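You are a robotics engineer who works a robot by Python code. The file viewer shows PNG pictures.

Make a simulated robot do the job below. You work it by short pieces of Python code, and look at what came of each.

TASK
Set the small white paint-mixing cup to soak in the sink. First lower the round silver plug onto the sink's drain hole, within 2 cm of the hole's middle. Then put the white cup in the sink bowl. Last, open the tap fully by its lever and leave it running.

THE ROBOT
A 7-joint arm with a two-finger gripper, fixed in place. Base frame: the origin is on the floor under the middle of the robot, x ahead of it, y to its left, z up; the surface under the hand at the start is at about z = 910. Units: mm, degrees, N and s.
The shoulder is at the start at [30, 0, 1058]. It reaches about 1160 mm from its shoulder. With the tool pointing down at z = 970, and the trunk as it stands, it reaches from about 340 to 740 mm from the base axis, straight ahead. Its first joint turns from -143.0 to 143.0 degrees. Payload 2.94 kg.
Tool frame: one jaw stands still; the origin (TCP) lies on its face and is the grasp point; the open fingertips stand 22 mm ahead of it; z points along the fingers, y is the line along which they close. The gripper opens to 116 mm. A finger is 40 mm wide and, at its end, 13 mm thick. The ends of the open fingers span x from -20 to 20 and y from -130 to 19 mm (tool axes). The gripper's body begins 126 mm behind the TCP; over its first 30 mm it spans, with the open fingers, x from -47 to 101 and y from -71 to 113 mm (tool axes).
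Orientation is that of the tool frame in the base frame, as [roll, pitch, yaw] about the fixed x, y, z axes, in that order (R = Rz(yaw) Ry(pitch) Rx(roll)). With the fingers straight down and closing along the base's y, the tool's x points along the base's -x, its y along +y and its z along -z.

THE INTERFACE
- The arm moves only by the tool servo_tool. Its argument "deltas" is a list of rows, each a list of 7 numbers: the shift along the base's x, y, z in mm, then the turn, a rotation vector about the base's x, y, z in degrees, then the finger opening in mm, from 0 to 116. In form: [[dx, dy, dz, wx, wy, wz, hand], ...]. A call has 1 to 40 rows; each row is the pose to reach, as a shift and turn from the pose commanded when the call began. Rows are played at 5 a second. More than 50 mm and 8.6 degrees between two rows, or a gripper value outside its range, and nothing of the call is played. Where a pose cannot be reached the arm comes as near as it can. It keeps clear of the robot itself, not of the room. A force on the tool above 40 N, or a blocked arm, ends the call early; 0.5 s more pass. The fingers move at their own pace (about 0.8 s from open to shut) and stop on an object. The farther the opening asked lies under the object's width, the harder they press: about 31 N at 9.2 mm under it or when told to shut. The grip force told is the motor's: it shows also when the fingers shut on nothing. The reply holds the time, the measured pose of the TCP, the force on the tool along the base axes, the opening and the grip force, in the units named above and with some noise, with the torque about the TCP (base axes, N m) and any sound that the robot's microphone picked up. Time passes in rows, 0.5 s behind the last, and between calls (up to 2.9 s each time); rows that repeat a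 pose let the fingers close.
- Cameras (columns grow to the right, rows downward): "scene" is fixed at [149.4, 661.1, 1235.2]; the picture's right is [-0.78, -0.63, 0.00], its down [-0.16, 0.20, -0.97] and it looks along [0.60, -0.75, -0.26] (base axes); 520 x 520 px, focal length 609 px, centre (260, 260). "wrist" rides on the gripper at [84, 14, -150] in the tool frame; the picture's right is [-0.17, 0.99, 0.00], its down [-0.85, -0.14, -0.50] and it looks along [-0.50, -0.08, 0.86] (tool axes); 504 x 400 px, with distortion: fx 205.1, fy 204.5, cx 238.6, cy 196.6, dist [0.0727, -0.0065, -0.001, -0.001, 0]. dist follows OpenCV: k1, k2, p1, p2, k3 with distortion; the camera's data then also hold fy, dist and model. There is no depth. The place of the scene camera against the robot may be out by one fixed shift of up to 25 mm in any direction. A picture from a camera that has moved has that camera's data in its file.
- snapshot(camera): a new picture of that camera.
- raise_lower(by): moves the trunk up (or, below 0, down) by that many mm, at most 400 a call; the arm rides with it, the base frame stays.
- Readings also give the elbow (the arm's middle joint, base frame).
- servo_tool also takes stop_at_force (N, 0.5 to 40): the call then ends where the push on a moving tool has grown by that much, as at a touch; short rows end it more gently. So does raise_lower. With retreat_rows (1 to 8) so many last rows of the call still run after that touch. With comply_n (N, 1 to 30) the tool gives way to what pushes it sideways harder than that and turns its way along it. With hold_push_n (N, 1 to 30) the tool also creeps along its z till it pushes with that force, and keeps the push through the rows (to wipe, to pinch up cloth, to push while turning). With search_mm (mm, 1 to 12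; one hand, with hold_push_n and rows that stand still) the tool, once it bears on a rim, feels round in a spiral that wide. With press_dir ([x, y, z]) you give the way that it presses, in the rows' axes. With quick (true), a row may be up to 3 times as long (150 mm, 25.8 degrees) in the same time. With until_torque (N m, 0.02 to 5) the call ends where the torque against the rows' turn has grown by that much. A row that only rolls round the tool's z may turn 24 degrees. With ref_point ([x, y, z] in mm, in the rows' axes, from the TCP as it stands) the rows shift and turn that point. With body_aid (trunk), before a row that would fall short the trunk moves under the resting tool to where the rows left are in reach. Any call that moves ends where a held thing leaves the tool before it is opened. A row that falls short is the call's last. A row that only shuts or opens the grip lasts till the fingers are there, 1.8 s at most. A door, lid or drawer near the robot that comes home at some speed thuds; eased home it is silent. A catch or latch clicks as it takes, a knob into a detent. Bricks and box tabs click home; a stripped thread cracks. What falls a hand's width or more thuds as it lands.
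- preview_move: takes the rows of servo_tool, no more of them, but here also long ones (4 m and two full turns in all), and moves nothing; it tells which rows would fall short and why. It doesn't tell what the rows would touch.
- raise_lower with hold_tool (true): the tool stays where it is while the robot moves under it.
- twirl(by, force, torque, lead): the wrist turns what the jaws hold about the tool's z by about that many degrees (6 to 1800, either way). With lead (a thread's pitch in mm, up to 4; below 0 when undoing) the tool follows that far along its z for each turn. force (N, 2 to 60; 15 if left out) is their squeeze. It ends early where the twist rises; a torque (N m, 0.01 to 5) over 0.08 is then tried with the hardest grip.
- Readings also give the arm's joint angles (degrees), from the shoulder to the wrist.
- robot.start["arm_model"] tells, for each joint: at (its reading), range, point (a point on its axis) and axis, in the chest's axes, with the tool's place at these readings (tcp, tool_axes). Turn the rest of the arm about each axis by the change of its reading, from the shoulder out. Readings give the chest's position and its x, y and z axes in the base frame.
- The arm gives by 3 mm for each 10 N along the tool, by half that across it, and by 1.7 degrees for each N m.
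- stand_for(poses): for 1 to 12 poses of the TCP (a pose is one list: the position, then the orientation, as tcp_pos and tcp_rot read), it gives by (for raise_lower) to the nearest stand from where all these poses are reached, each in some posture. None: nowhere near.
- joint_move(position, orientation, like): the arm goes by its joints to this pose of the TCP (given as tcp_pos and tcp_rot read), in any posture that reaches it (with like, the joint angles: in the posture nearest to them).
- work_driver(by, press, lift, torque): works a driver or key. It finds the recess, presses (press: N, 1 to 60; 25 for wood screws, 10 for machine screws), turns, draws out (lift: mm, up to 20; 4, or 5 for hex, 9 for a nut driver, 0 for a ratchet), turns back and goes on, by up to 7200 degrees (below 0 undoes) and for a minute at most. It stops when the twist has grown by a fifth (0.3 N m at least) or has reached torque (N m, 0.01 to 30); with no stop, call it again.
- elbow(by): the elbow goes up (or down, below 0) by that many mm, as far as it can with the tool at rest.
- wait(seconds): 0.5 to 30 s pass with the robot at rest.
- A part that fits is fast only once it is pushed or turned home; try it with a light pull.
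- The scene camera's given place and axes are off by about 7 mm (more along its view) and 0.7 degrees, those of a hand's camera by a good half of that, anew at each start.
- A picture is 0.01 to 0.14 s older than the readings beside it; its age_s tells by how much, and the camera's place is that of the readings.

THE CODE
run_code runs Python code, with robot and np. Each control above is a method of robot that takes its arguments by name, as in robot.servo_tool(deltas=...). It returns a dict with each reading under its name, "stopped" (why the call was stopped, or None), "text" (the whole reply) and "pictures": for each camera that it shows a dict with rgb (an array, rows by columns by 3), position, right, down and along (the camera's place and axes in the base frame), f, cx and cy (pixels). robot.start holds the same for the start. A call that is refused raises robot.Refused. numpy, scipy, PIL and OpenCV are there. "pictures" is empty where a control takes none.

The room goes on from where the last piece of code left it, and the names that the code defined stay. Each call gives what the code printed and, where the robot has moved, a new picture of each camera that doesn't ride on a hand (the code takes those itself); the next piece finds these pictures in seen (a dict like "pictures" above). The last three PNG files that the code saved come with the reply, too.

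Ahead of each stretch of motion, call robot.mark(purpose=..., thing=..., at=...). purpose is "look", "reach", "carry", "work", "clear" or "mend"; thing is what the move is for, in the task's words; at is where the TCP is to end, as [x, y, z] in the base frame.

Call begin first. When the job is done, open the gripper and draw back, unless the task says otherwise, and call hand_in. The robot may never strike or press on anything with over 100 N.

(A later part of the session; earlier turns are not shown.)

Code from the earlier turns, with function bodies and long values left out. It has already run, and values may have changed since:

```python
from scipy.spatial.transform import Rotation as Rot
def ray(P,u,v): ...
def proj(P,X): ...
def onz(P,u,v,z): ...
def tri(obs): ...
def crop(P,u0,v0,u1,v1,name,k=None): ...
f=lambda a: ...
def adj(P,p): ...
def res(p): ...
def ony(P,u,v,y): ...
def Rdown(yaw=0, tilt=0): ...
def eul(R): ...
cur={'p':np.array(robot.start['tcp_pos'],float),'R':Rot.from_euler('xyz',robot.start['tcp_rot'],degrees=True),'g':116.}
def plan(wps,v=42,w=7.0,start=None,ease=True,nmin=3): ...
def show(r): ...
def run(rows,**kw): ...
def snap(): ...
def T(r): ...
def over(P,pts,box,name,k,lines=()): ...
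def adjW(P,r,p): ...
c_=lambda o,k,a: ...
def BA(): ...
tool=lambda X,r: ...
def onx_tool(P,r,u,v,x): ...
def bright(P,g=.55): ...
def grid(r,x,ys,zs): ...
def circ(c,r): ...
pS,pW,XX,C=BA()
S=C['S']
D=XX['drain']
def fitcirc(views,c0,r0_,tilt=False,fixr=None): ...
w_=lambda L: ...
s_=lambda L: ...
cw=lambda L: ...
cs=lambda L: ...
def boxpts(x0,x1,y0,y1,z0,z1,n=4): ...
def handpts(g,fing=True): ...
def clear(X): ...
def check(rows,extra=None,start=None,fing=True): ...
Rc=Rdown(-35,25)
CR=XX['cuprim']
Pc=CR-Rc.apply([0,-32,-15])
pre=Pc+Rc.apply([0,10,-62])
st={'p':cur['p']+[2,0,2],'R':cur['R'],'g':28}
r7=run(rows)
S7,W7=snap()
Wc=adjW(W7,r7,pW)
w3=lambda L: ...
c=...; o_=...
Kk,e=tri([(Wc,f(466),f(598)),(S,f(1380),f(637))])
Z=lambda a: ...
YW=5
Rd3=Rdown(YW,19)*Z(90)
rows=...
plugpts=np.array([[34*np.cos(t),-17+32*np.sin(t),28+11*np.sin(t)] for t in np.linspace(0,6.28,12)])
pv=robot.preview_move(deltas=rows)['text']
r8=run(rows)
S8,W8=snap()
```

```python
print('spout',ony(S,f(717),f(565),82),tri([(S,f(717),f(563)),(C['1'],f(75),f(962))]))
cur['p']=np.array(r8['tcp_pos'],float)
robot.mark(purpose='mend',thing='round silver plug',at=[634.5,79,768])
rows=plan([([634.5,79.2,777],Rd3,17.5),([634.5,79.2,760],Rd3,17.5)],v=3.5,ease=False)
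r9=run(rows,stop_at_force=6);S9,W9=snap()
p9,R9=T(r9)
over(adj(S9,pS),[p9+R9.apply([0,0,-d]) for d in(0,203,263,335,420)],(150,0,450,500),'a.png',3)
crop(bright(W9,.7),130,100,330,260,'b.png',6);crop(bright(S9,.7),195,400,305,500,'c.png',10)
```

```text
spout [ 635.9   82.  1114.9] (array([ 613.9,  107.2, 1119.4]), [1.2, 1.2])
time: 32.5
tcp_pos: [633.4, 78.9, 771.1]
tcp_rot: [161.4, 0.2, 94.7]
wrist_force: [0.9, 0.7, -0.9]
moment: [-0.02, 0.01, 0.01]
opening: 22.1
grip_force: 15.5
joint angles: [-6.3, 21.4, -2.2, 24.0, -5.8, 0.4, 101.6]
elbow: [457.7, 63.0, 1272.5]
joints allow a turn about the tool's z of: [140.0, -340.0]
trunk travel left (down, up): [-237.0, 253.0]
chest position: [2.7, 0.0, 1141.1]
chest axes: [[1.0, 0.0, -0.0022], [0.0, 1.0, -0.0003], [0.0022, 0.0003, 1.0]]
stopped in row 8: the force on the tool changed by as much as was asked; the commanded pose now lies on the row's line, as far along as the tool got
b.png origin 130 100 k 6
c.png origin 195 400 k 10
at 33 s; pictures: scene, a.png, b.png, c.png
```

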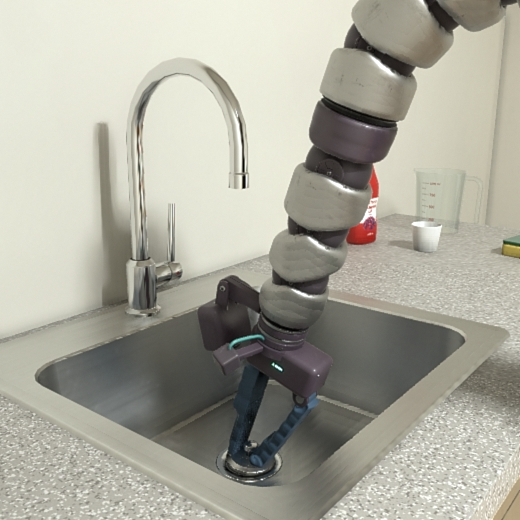

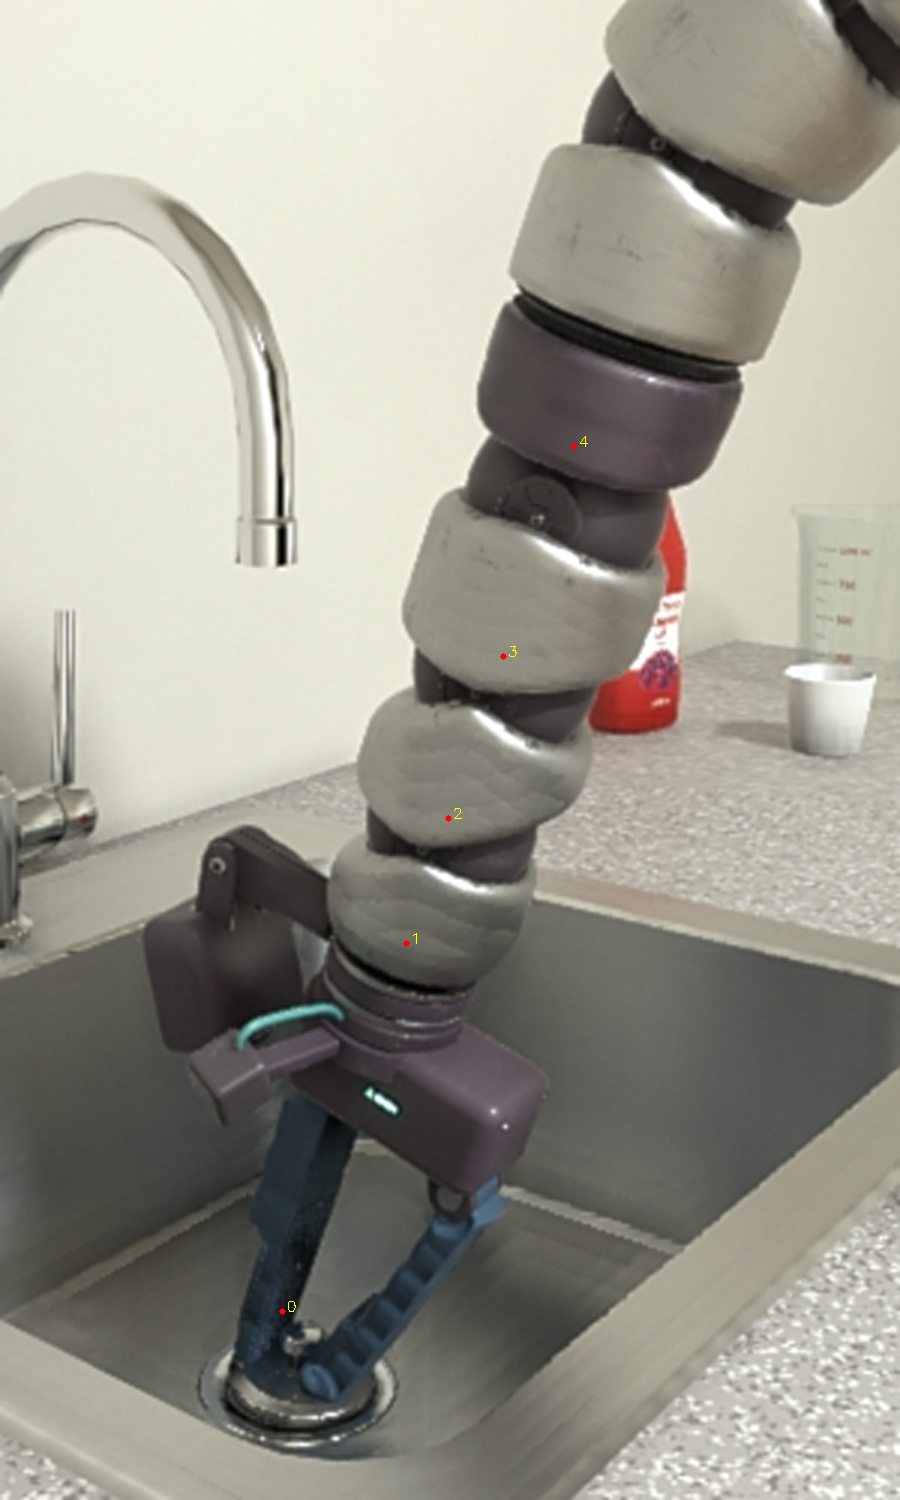

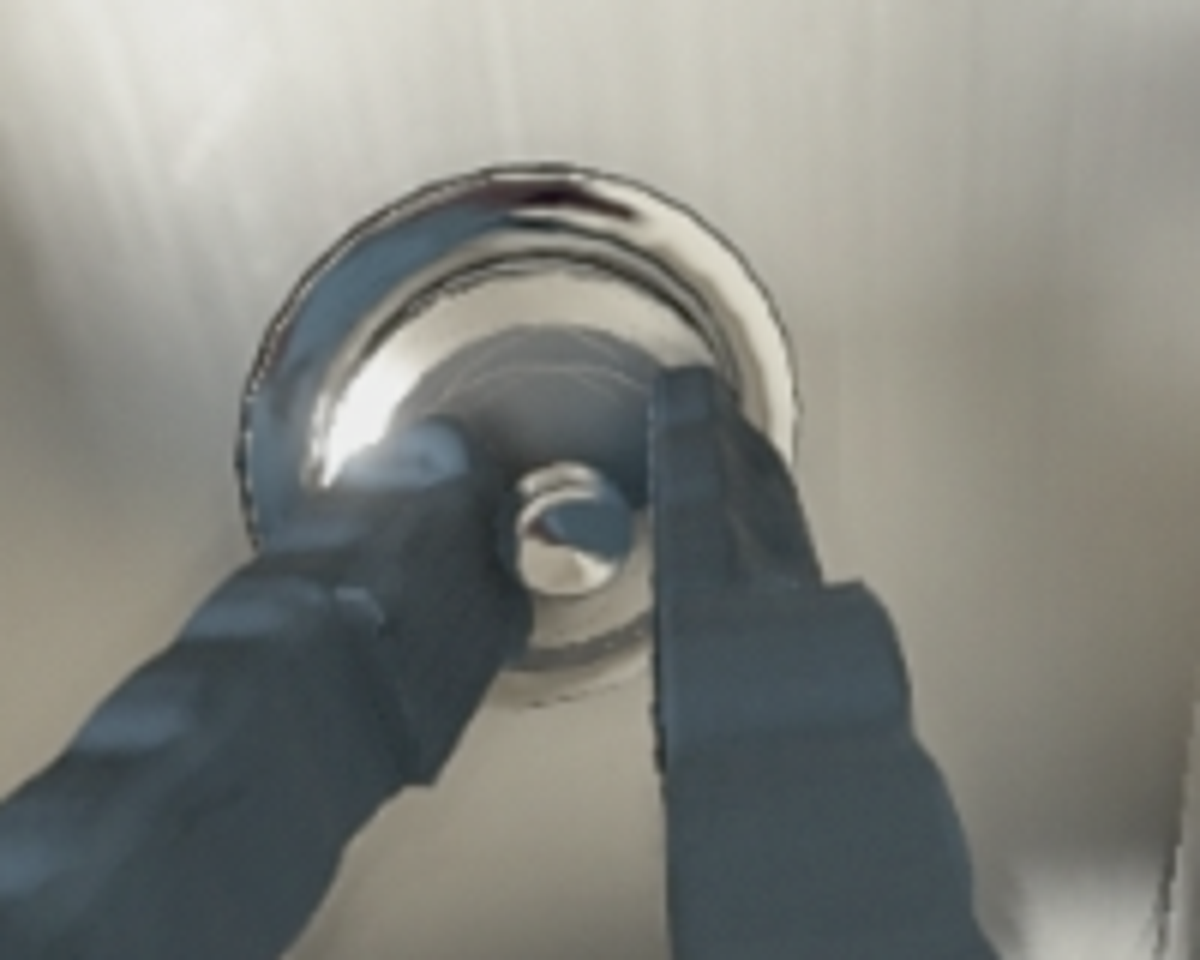

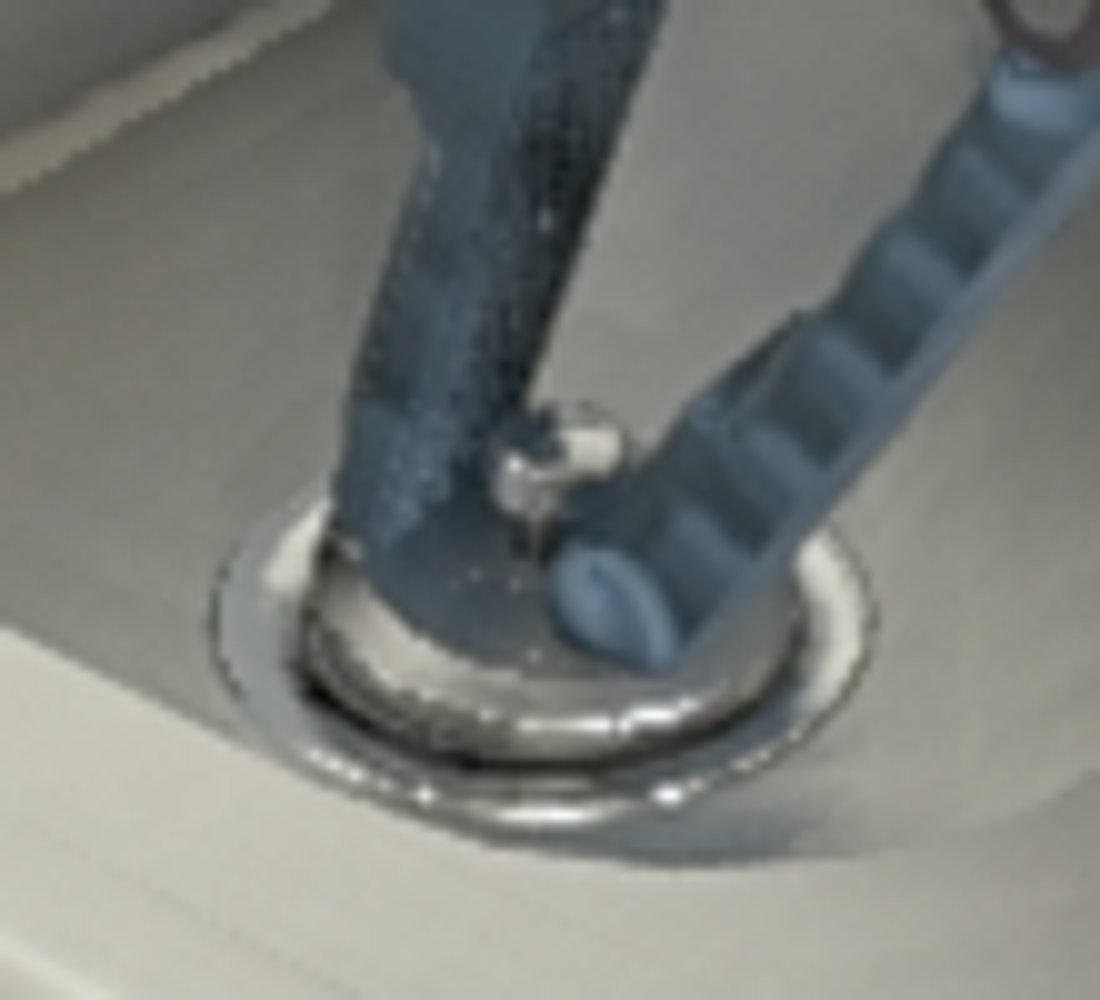

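```python
def about(pt_tool,dR,shift=(0,0,0),st=None):
    st=st or cur;v=st['R'].apply(pt_tool);return list(map(float,np.r_[v-dR.apply(v)+shift,dR.as_rotvec(degrees=True)]))
ax=Z(YW).apply([0,1,0])
rows=[about([0,2,21],Rot.from_rotvec(ax*a,degrees=True),(0,0,dz))+[g] for a,dz,g in[(0,-2,17.5),(1,-4,22),(2.5,-4.5,22),(4,-4.5,25.5),(5.5,-4.5,30),(5.5,-4.5,30),(5.5,-4.5,30)]]
print((Rot.from_rotvec(rows[-1][3:6],degrees=True)*cur['R']).apply([0,0,100]))
robot.mark(purpose='mend',thing='round silver plug',at=[float(a) for a in cur['p']+rows[-1][:3]])
r10=run(rows);S10,W10=snap()
crop(bright(W10,.6),130,100,330,260,'b.png',6);crop(bright(S10,.6),195,400,305,500,'c.png',10)
```

```text
[ 22.6   1.5 -97.4]
time: 34.1
tcp_pos: [636.0, 78.9, 770.0]
tcp_rot: [166.9, 0.1, 94.9]
wrist_force: [-0.1, -0.7, 7.5]
mean force: [0.46, -0.02, 7.12]
moment: [-0.05, 0.2, -0.01]
opening: 28.9
grip_force: 0.0
joint angles: [-9.5, 22.2, 1.7, 21.6, -7.1, 4.7, 98.0]
elbow: [468.6, 58.0, 1272.6]
joints allow a turn about the tool's z of: [90.0, -280.0]
trunk travel left (down, up): [-237.0, 253.0]
chest position: [2.3, 0.0, 1141.2]
chest axes: [[1.0, 0.0, -0.0018], [0.0, 1.0, -0.0003], [0.0018, 0.0003, 1.0]]
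b.png origin 130 100 k 6
c.png origin 195 400 k 10
at 34 s; pictures: scene, b.png, c.png
```

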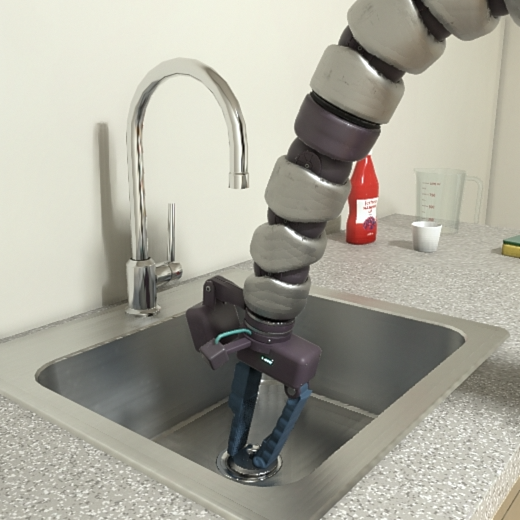

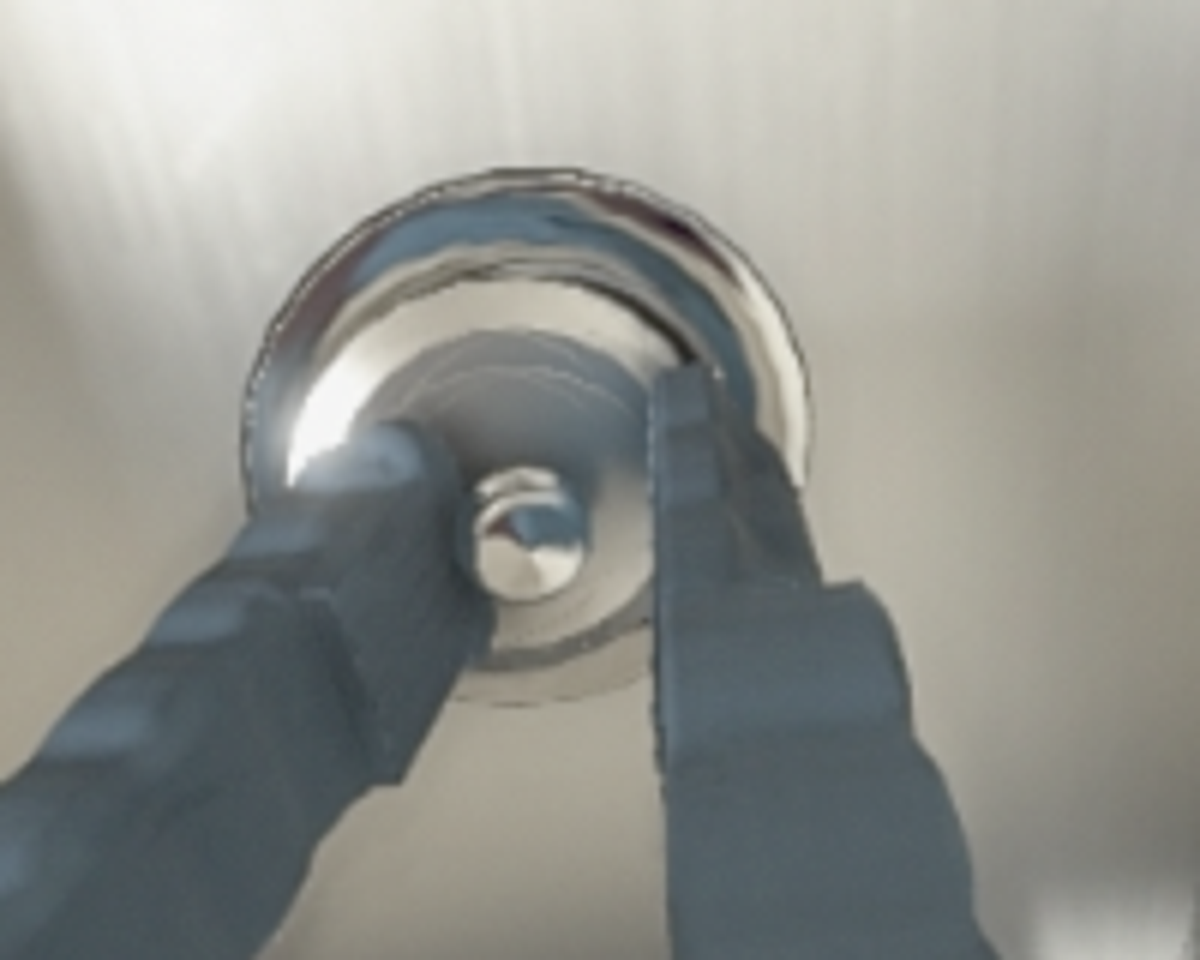

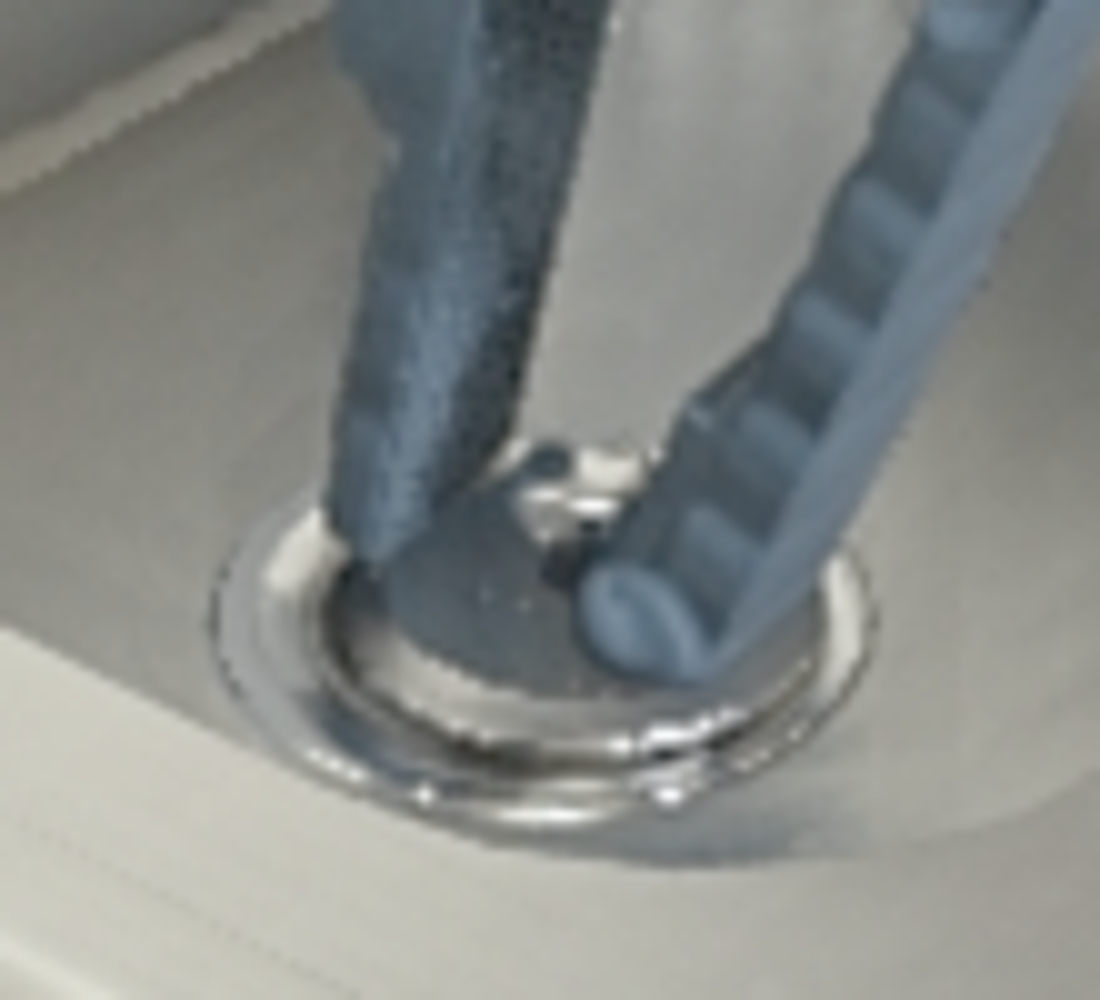

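```python
W9c=adjW(W9,r9,pW);W10c=adjW(W10,r10,pW)
print('before',fitcirc([(W9c,w_([(322,470),(350,375),(430,298),(545,265),(640,290),(700,340),(530,670),(610,652)])),(S,s_([(308,600),(350,685),(450,738),(560,752),(690,735),(770,685),(800,630)]))],D+[0,0,5],33,True))
print('knob',tri([(W9c,*w_([(575,543)])[0]),(S,*s_([(563,440)])[0])]))
print('after',fitcirc([(W10c,w_([(288,475),(318,385),(400,308),(510,278),(600,295),(675,352),(510,672),(600,650)])),(S,s_([(340,620),(380,700),(470,750),(580,768),(720,745),(800,695),(828,630)]))],D+[0,0,5],33,True))
print('knob',tri([(W10c,*w_([(533,548)])[0]),(S,*s_([(583,468)])[0])]))
print(cur['p'])
```

```text
before (array([622.7,  78.2, 740.5,  34.4,  -1.8,  -3.6]), np.float64(0.2535214420480083))
knob (array([621.6,  78.3, 764.5]), [0.2, 0.2])
after (array([618.1,  78.4, 739.6,  34.3,  -0.3,  -2.6]), np.float64(0.6479398259624218))
knob (array([618.2,  78.4, 761.5]), [0.4, 0.4])
[635.3  79.1 767.3]
at 34 s; pictures: none, as the robot has not moved
```

```python
def cpt(g):
    b=np.arcsin((g+6-53)/131);return np.array([0,-53-131*np.sin(b),-122+131*np.cos(b)])
rows=[];n=10
for i in range(1,n+1):
    u=i/n;g=30+50*u;dR=Rot.from_rotvec(ax*(-9*u),degrees=True)
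    d=cur['R'].apply(cpt(30))-(dR*cur['R']).apply(cpt(g))+np.array([3,1,-.7])*u
    rows.append(list(map(float,np.r_[d,dR.as_rotvec(degrees=True),g])))
check(rows)
robot.mark(purpose='mend',thing='round silver plug',at=[float(a) for a in cur['p']+rows[-1][:3]])
r11=run(rows);S11,W11=snap()
crop(bright(W11,.6),80,100,280,260,'b.png',6);crop(bright(S11,.6),195,400,305,500,'c.png',10)
```

```text
tap 22 [35, 33, 31, 30, 28, 27, 25, 24, 23, 22]
bottle 529 
wall 145 
counter 41 [47, 45, 44, 43, 42, 41, 41, 41, 42, 42]
time: 36.4
tcp_pos: [682.1, 83.5, 791.9]
tcp_rot: [159.5, 0.3, 95.0]
wrist_force: [-3.3, -1.8, 12.4]
moment: [-0.05, 1.07, 0.05]
opening: 81.3
grip_force: 1.7
joint angles: [-7.5, 22.0, -0.4, 21.3, -7.4, 2.8, 100.4]
elbow: [470.4, 62.1, 1277.6]
joints allow a turn about the tool's z of: [100.0, -300.0]
trunk travel left (down, up): [-237.0, 253.0]
chest position: [0.9, -0.3, 1142.1]
chest axes: [[1.0, 0.0002, -0.0013], [-0.0002, 1.0, -0.0002], [0.0013, 0.0002, 1.0]]
b.png origin 80 100 k 6
c.png origin 195 400 k 10
at 36 s; pictures: scene, b.png, c.png
```

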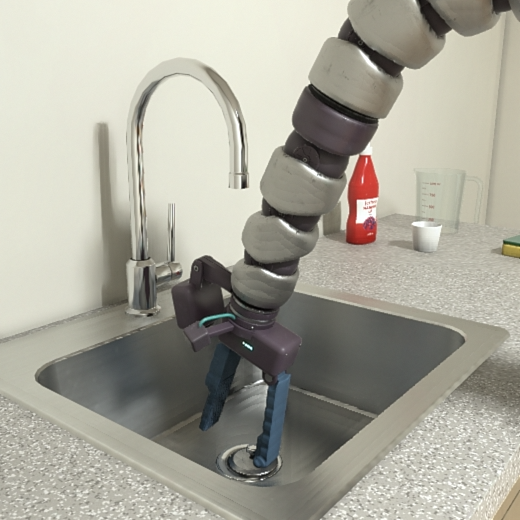

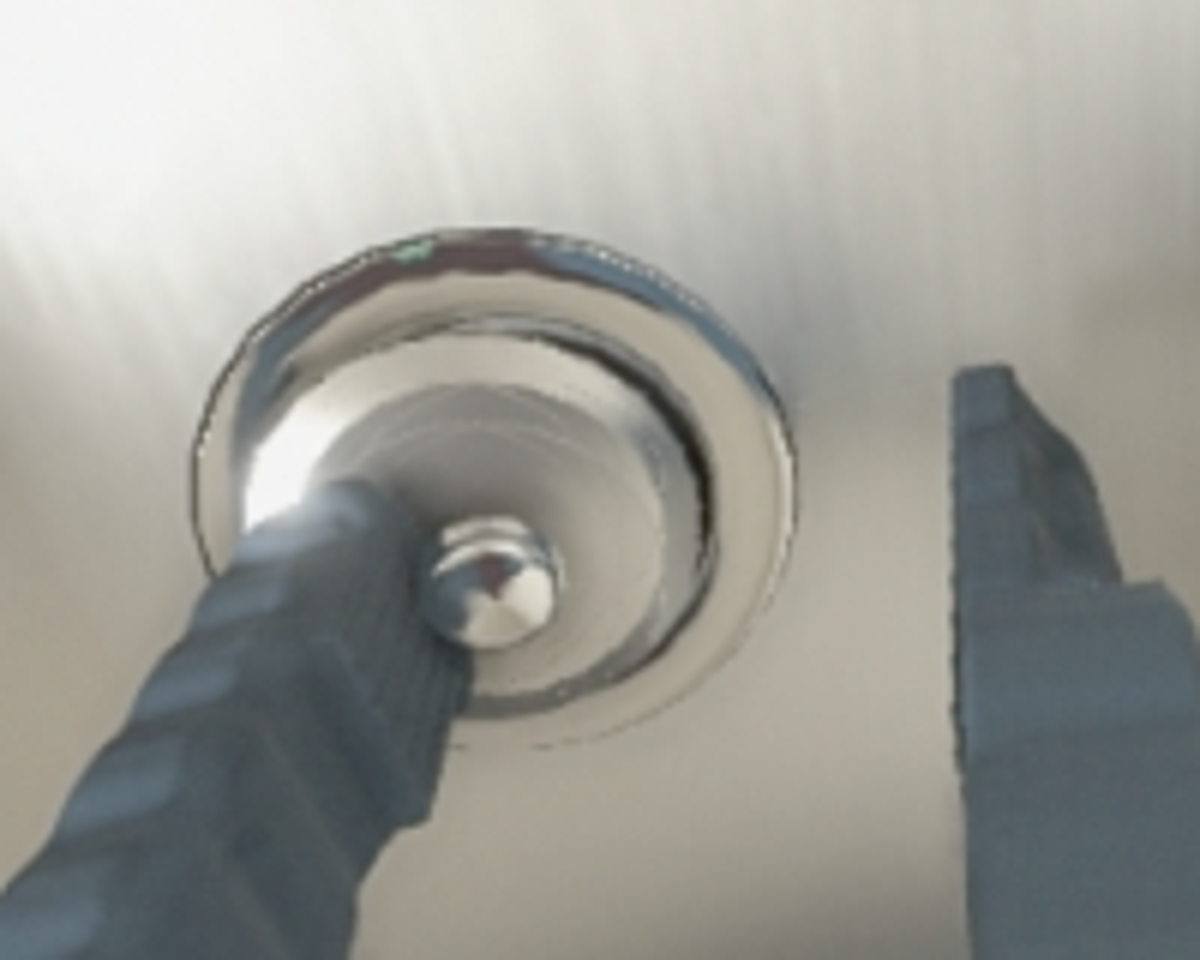

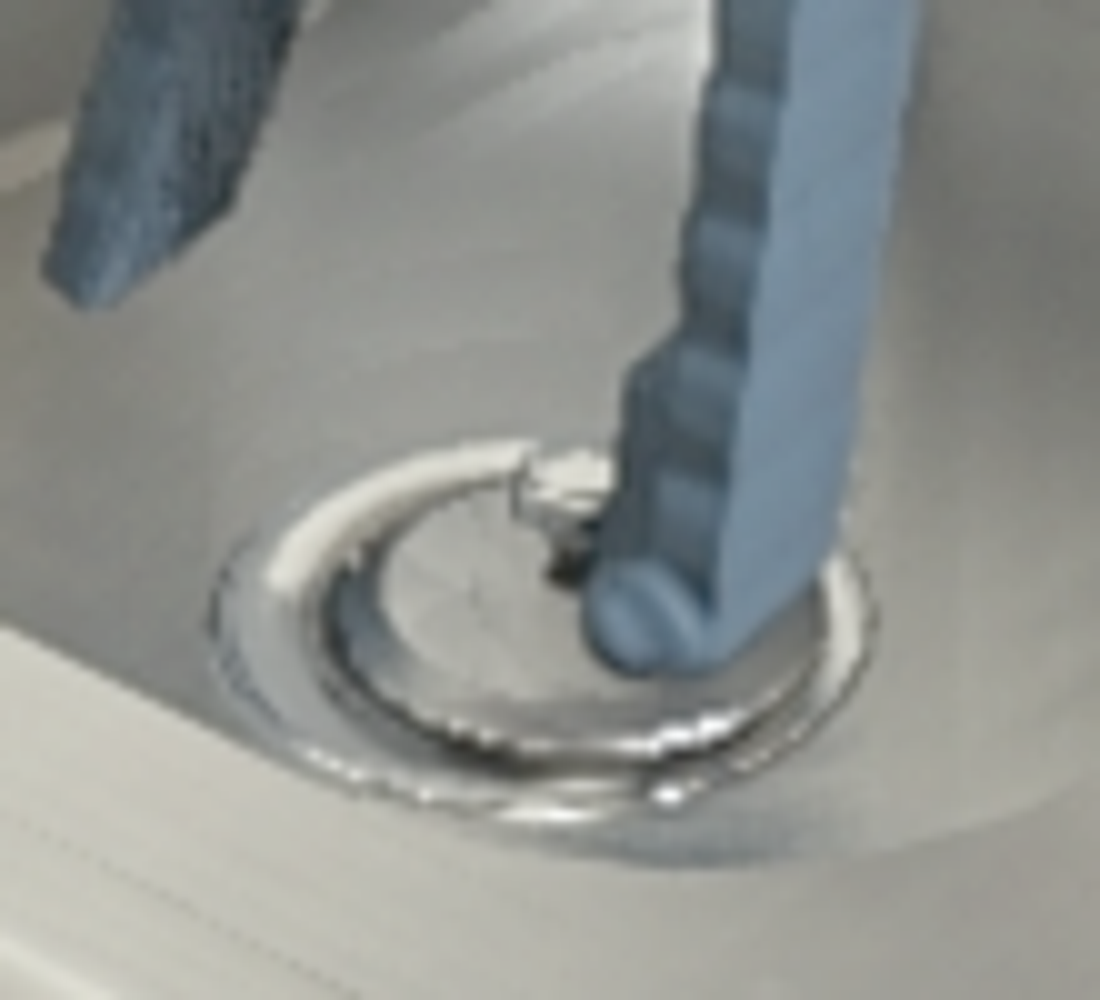

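```python
robot.mark(purpose='clear',thing='round silver plug',at=[660,80,818])
r12=run([[-2,0,3,0,0,0,80],[-5,0,6.5,0,0,0,80],[-11,-.5,13,0,0,0,80],[-24,-3,30,0,0,0,80]]);S12,W12=snap()
crop(bright(W12,.6),80,100,280,260,'b.png',6);crop(bright(S12,.6),195,400,305,500,'c.png',10)
```

```text
time: 37.6
tcp_pos: [659.2, 81.4, 814.9]
tcp_rot: [157.6, 0.1, 94.5]
wrist_force: [0.7, -0.3, -1.3]
moment: [0.03, 0.03, 0.03]
opening: 80.4
grip_force: 0.0
joint angles: [-6.4, 19.8, -2.1, 24.2, -6.4, 0.4, 102.2]
elbow: [452.0, 63.1, 1307.1]
joints allow a turn about the tool's z of: [130.0, -330.0]
trunk travel left (down, up): [-237.0, 253.0]
chest position: [2.8, -0.5, 1141.5]
chest axes: [[1.0, 0.0, -0.0021], [0.0, 1.0, -0.0003], [0.0021, 0.0003, 1.0]]
b.png origin 80 100 k 6
c.png origin 195 400 k 10
at 38 s; pictures: scene, b.png, c.png
```

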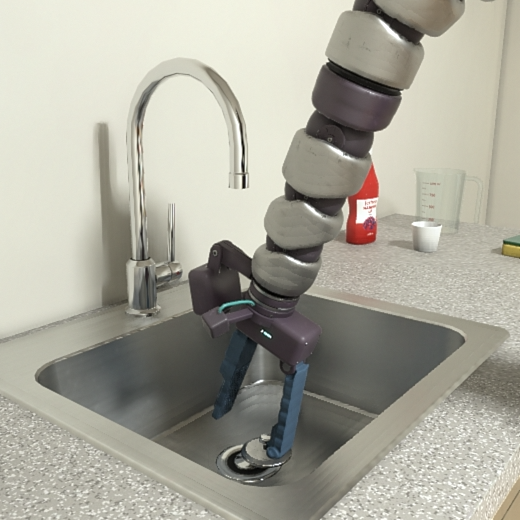

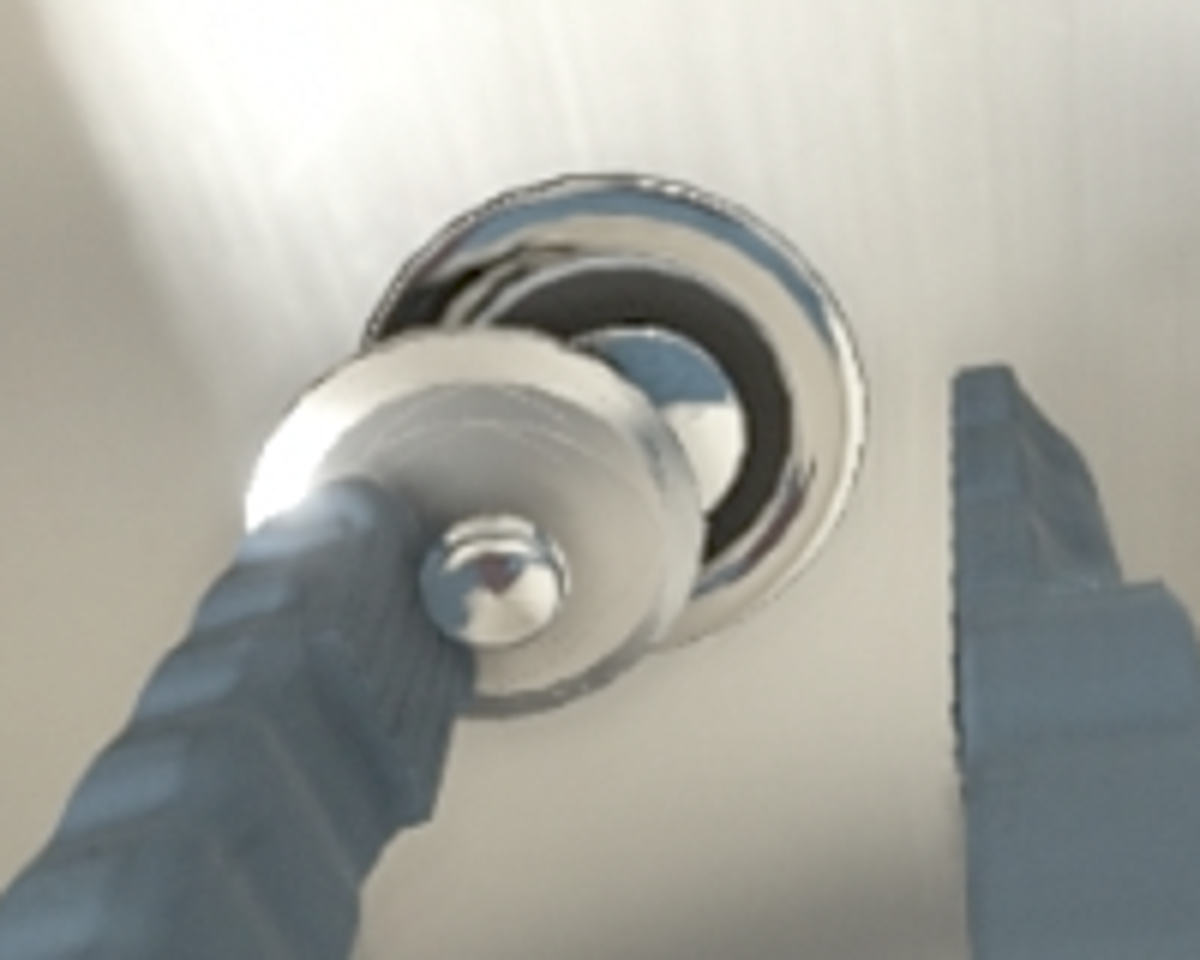

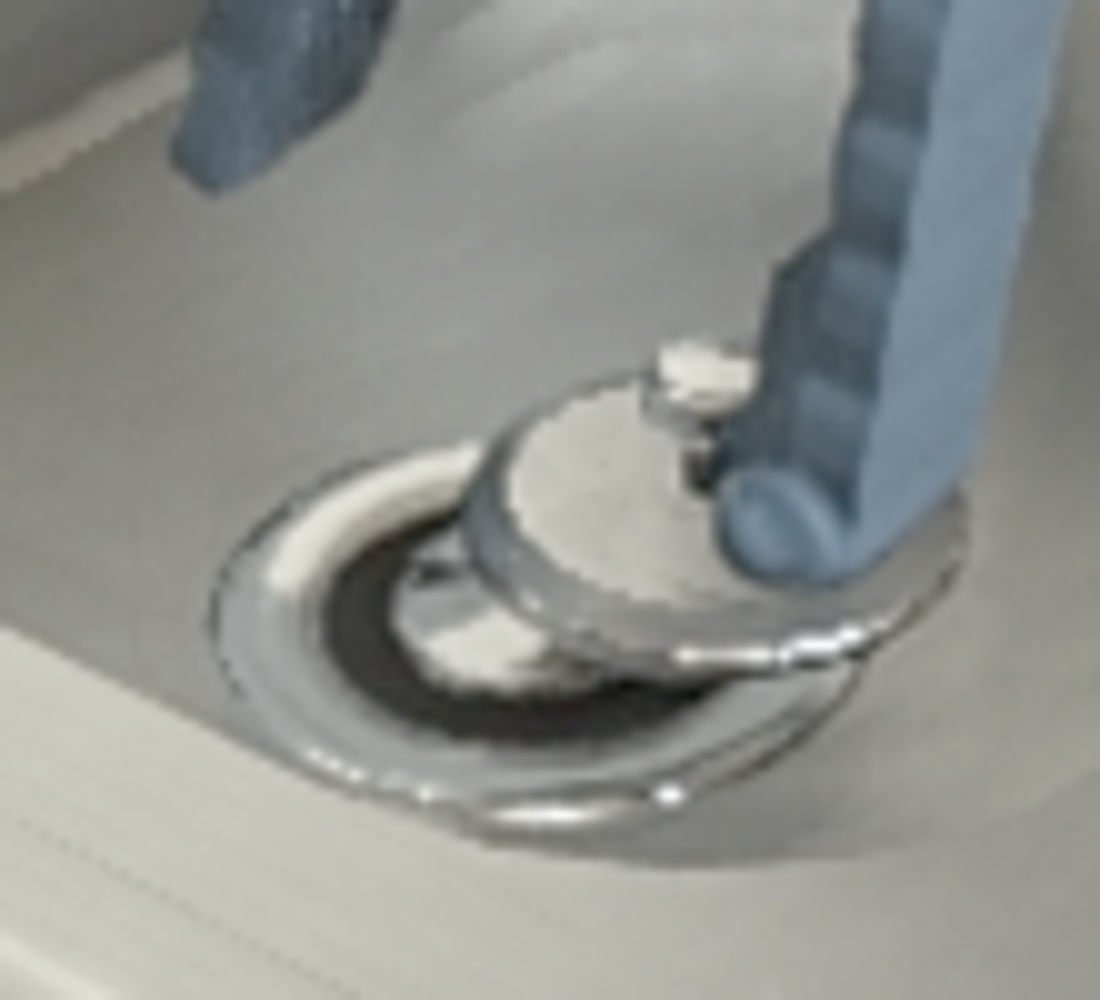

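```python
base=np.array([28,4,-30.])
rows=[[14,2,-8,0,0,0,80],[26,4,-16,0,0,0,80],[28,4,-21,0,0,0,80],[28,4,-25,0,0,0,80],[28,4,-29,0,0,0,80]]
n=10
for i in range(1,n+1):
    u=i/n;g=80-59*u;dR=Rot.from_rotvec(ax*(3.5*u),degrees=True)
    d=base+cur['R'].apply(cpt(80))-(dR*cur['R']).apply(cpt(g))+np.array([-2,0,-1.])*u
    rows.append(list(map(float,np.r_[d,dR.as_rotvec(degrees=True),g])))
check(rows);print(cur['p']+rows[-1][:3])
robot.mark(purpose='mend',thing='round silver plug',at=[float(a) for a in cur['p']+rows[-1][:3]])
r13=run(rows);S13,W13=snap()
crop(bright(W13,.6),130,100,330,260,'b.png',6);crop(bright(S13,.6),195,400,305,500,'c.png',10)
```

```text
tap 11 [11, 11, 15, 19, 23, 26, 29, 31, 35, 38, 42, 46, 50, 54, 59]
bottle 529 
wall 141 
counter 39 [64, 51, 46, 43, 39, 40, 42, 45, 48, 51, 54, 57, 61, 65, 69]
[631.2  81.1 761.5]
time: 40.8
tcp_pos: [638.0, 82.7, 770.7]
tcp_rot: [161.2, -0.2, 94.7]
wrist_force: [8.1, 2.4, 15.5]
moment: [0.12, 0.23, -0.06]
opening: 21.2
grip_force: 1.7
joint angles: [-6.8, 21.6, -1.6, 23.7, -6.7, 0.5, 101.7]
elbow: [461.4, 66.3, 1266.5]
joints allow a turn about the tool's z of: [230.0, -360.0]
trunk travel left (down, up): [-237.0, 253.0]
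chest position: [2.6, -0.7, 1141.7]
chest axes: [[1.0, -0.0001, -0.0018], [0.0001, 1.0, -0.0002], [0.0018, 0.0002, 1.0]]
b.png origin 130 100 k 6
c.png origin 195 400 k 10
at 41 s; pictures: scene, b.png, c.png
```

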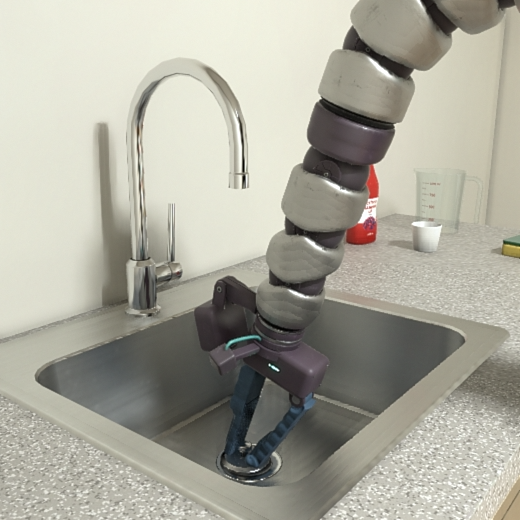

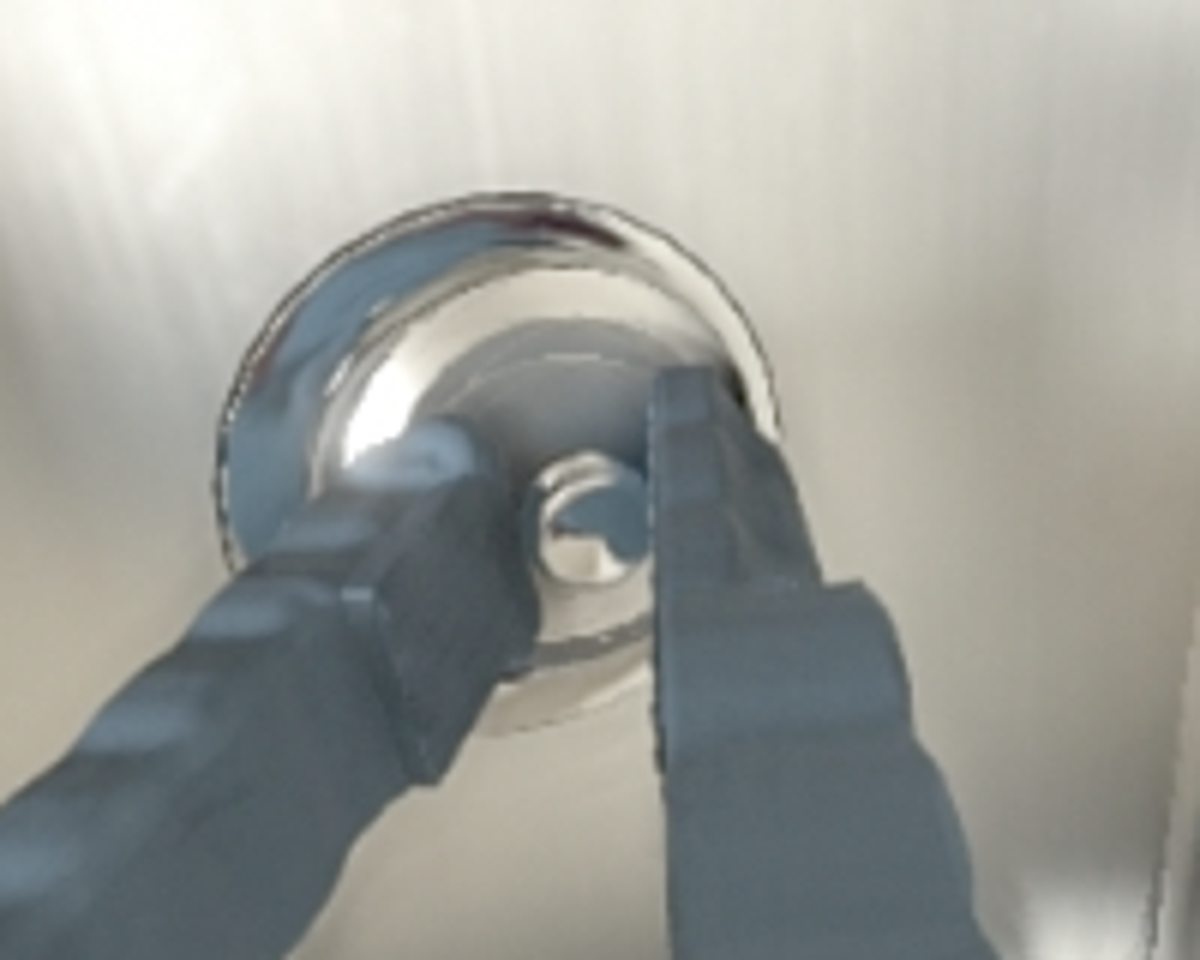

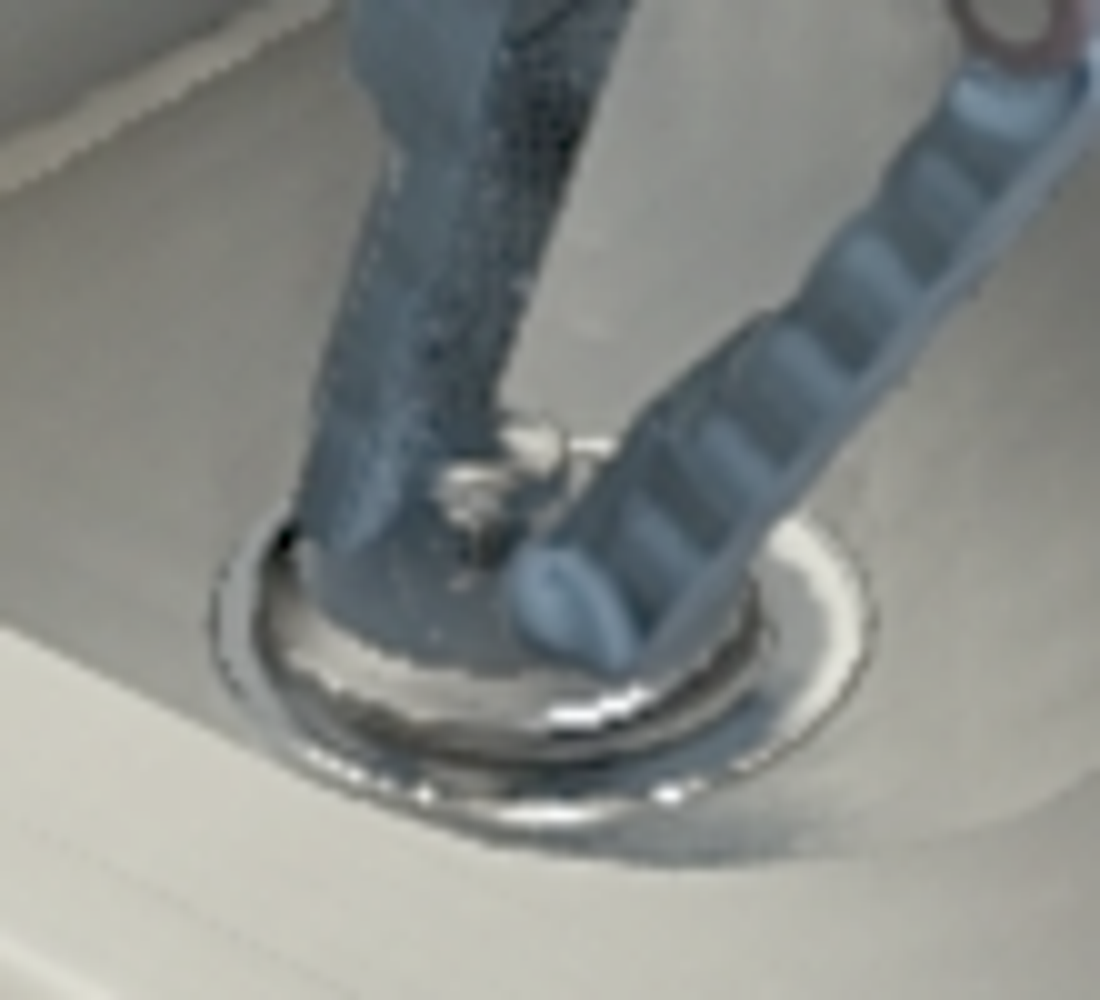

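```python
rows=[about([0,2,21],Rot.from_rotvec(ax*a,degrees=True),d)+[g] for a,d,g in[(.5,(-1,-1,3),21),(1.5,(-2,-2,4.5),21),(3,(-2.5,-2.3,4),21),(4.5,(-2,-2.3,3),21),(6,(-.5,-2,1),21),(6,(0,-2,0),21),(6,(0,-2,0),27),(6,(0,-2,0),27)]]
robot.mark(purpose='mend',thing='round silver plug',at=[float(a) for a in cur['p']+rows[-1][:3]])
r14=run(rows);S14,W14=snap()
crop(bright(W14,.6),130,100,330,260,'b.png',6);crop(bright(S14,.6),195,400,305,500,'c.png',10)
```

```text
time: 42.7
tcp_pos: [634.9, 79.2, 768.8]
tcp_rot: [167.3, 0.1, 94.7]
wrist_force: [2.7, -0.7, 10.4]
mean force: [2.28, -0.05, 10.44]
moment: [0.0, 0.23, 0.04]
opening: 25.2
grip_force: 0.1
joint angles: [-9.7, 22.2, 1.9, 21.5, -7.4, 4.8, 98.2]
elbow: [471.7, 58.4, 1268.7]
joints allow a turn about the tool's z of: [90.0, -280.0]
trunk travel left (down, up): [-237.0, 253.0]
chest position: [2.6, -0.6, 1141.6]
chest axes: [[1.0, 0.0, -0.0018], [0.0, 1.0, -0.0003], [0.0018, 0.0003, 1.0]]
b.png origin 130 100 k 6
c.png origin 195 400 k 10
at 43 s; pictures: scene, b.png, c.png
```

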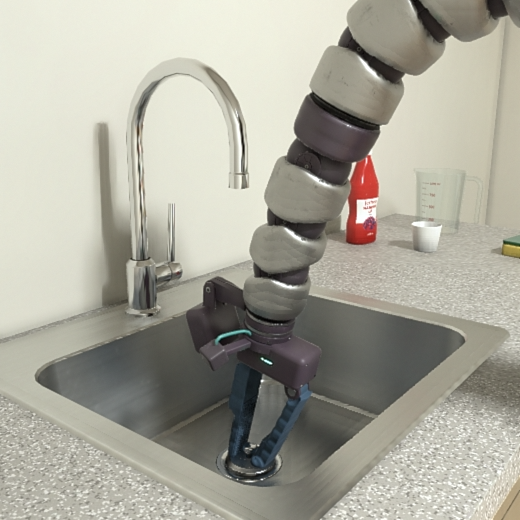

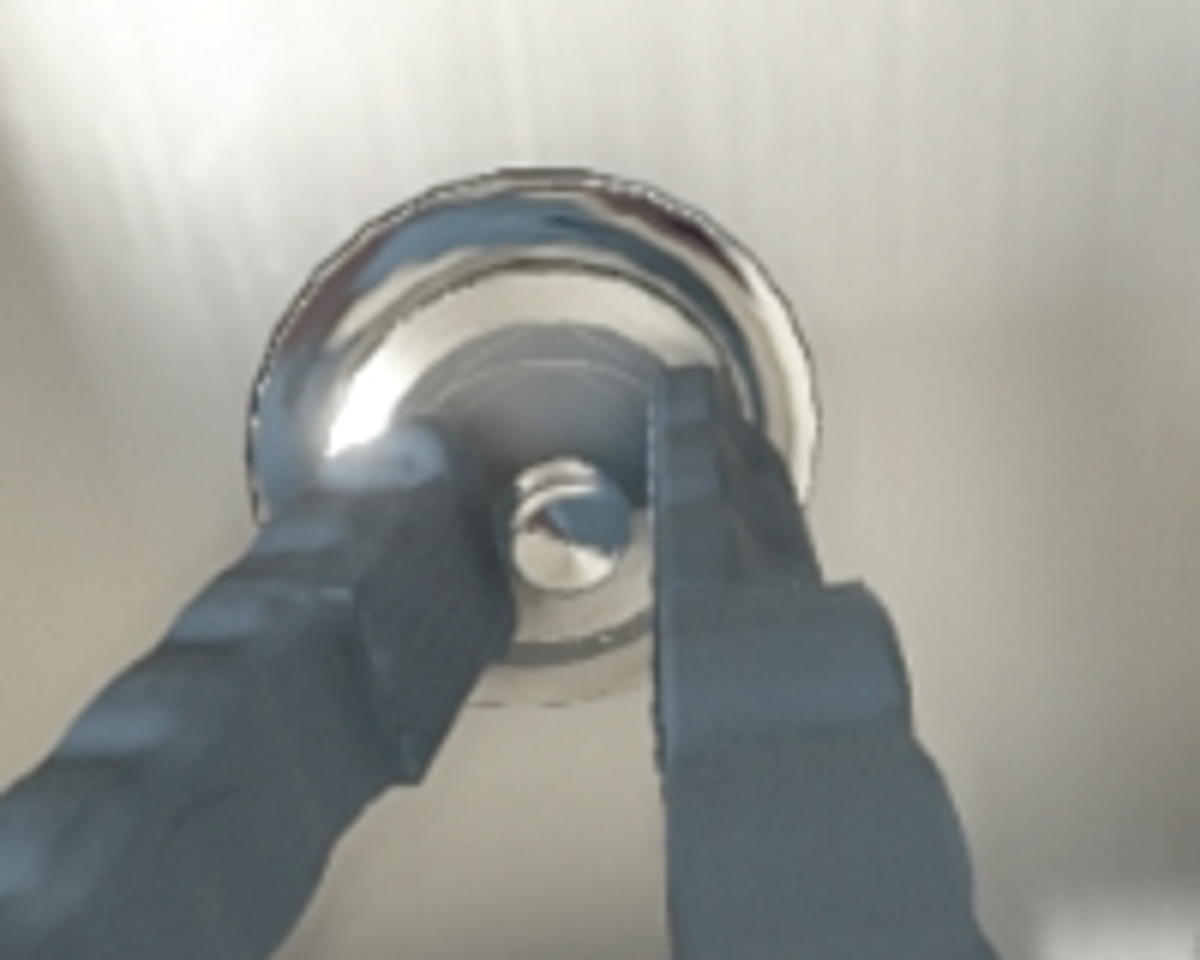

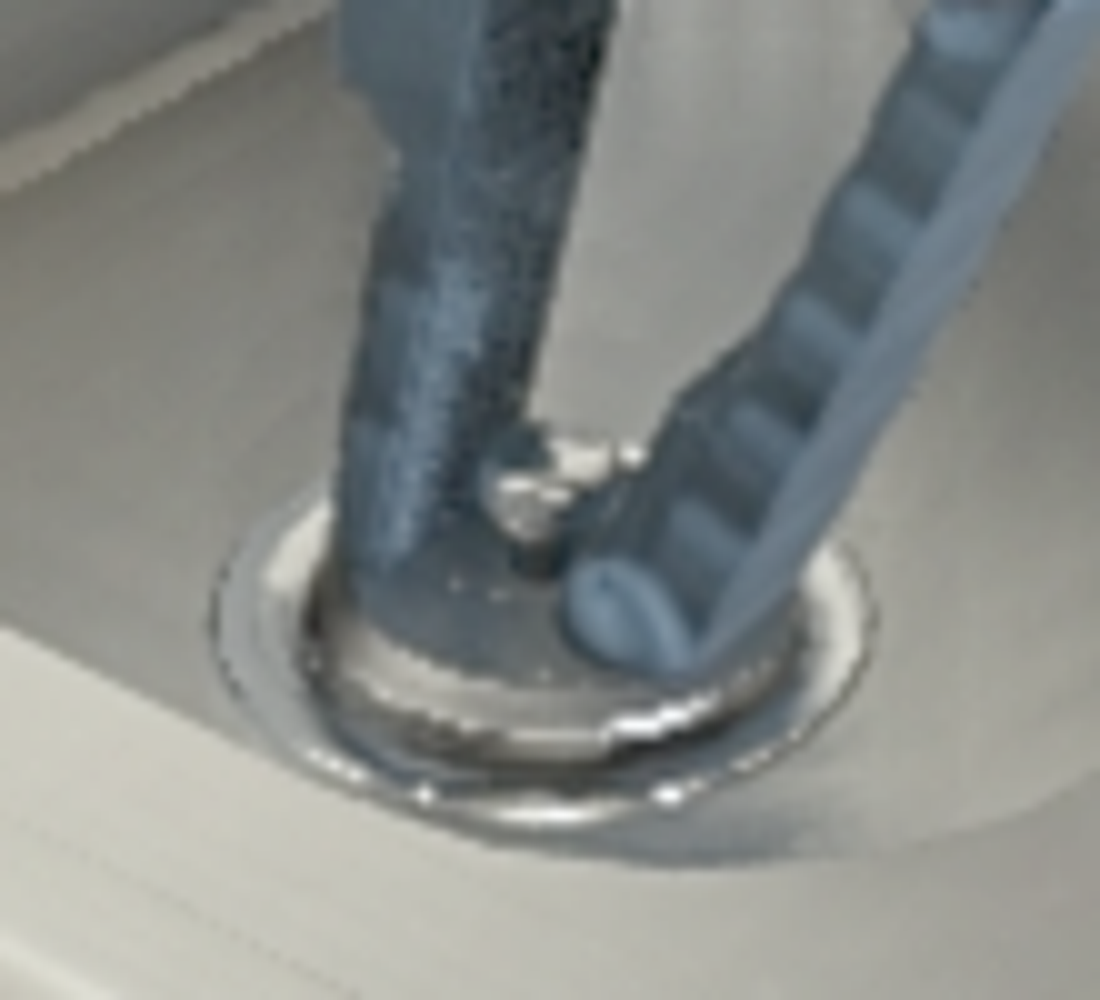

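```python
print(cur['p'])
robot.mark(purpose='clear',thing='round silver plug',at=[630,78,800])
rv=lambda a:list(map(float,ax*a))
r15=run([[.7,0,4,0,0,0,27],[1,0,7.5,0,0,0,27],[1,0,10,0,0,0,33],[1,0,15]+rv(-1)+[37],[0,0,27]+rv(-3)+[40],[-6,-2,42]+rv(-6)+[44]]);S15,W15=snap()
crop(bright(W15,.6),130,100,330,260,'b.png',6);crop(bright(S15,.6),195,400,305,500,'c.png',10)
```

```text
[634.9  79.2 768.8]
time: 44.4
tcp_pos: [626.3, 77.2, 807.1]
tcp_rot: [161.2, 0.3, 94.8]
wrist_force: [-0.3, 0.2, 0.4]
moment: [0.02, 0.05, -0.04]
opening: 44.1
grip_force: 0.1
joint angles: [-6.8, 19.5, -1.8, 25.1, -6.5, 0.7, 101.9]
elbow: [445.0, 64.0, 1305.9]
joints allow a turn about the tool's z of: [130.0, -330.0]
trunk travel left (down, up): [-237.0, 253.0]
chest position: [2.7, -0.5, 1141.6]
chest axes: [[1.0, 0.0001, -0.0021], [-0.0001, 1.0, -0.0003], [0.0021, 0.0003, 1.0]]
b.png origin 130 100 k 6
c.png origin 195 400 k 10
at 44 s; pictures: scene, b.png, c.png
```

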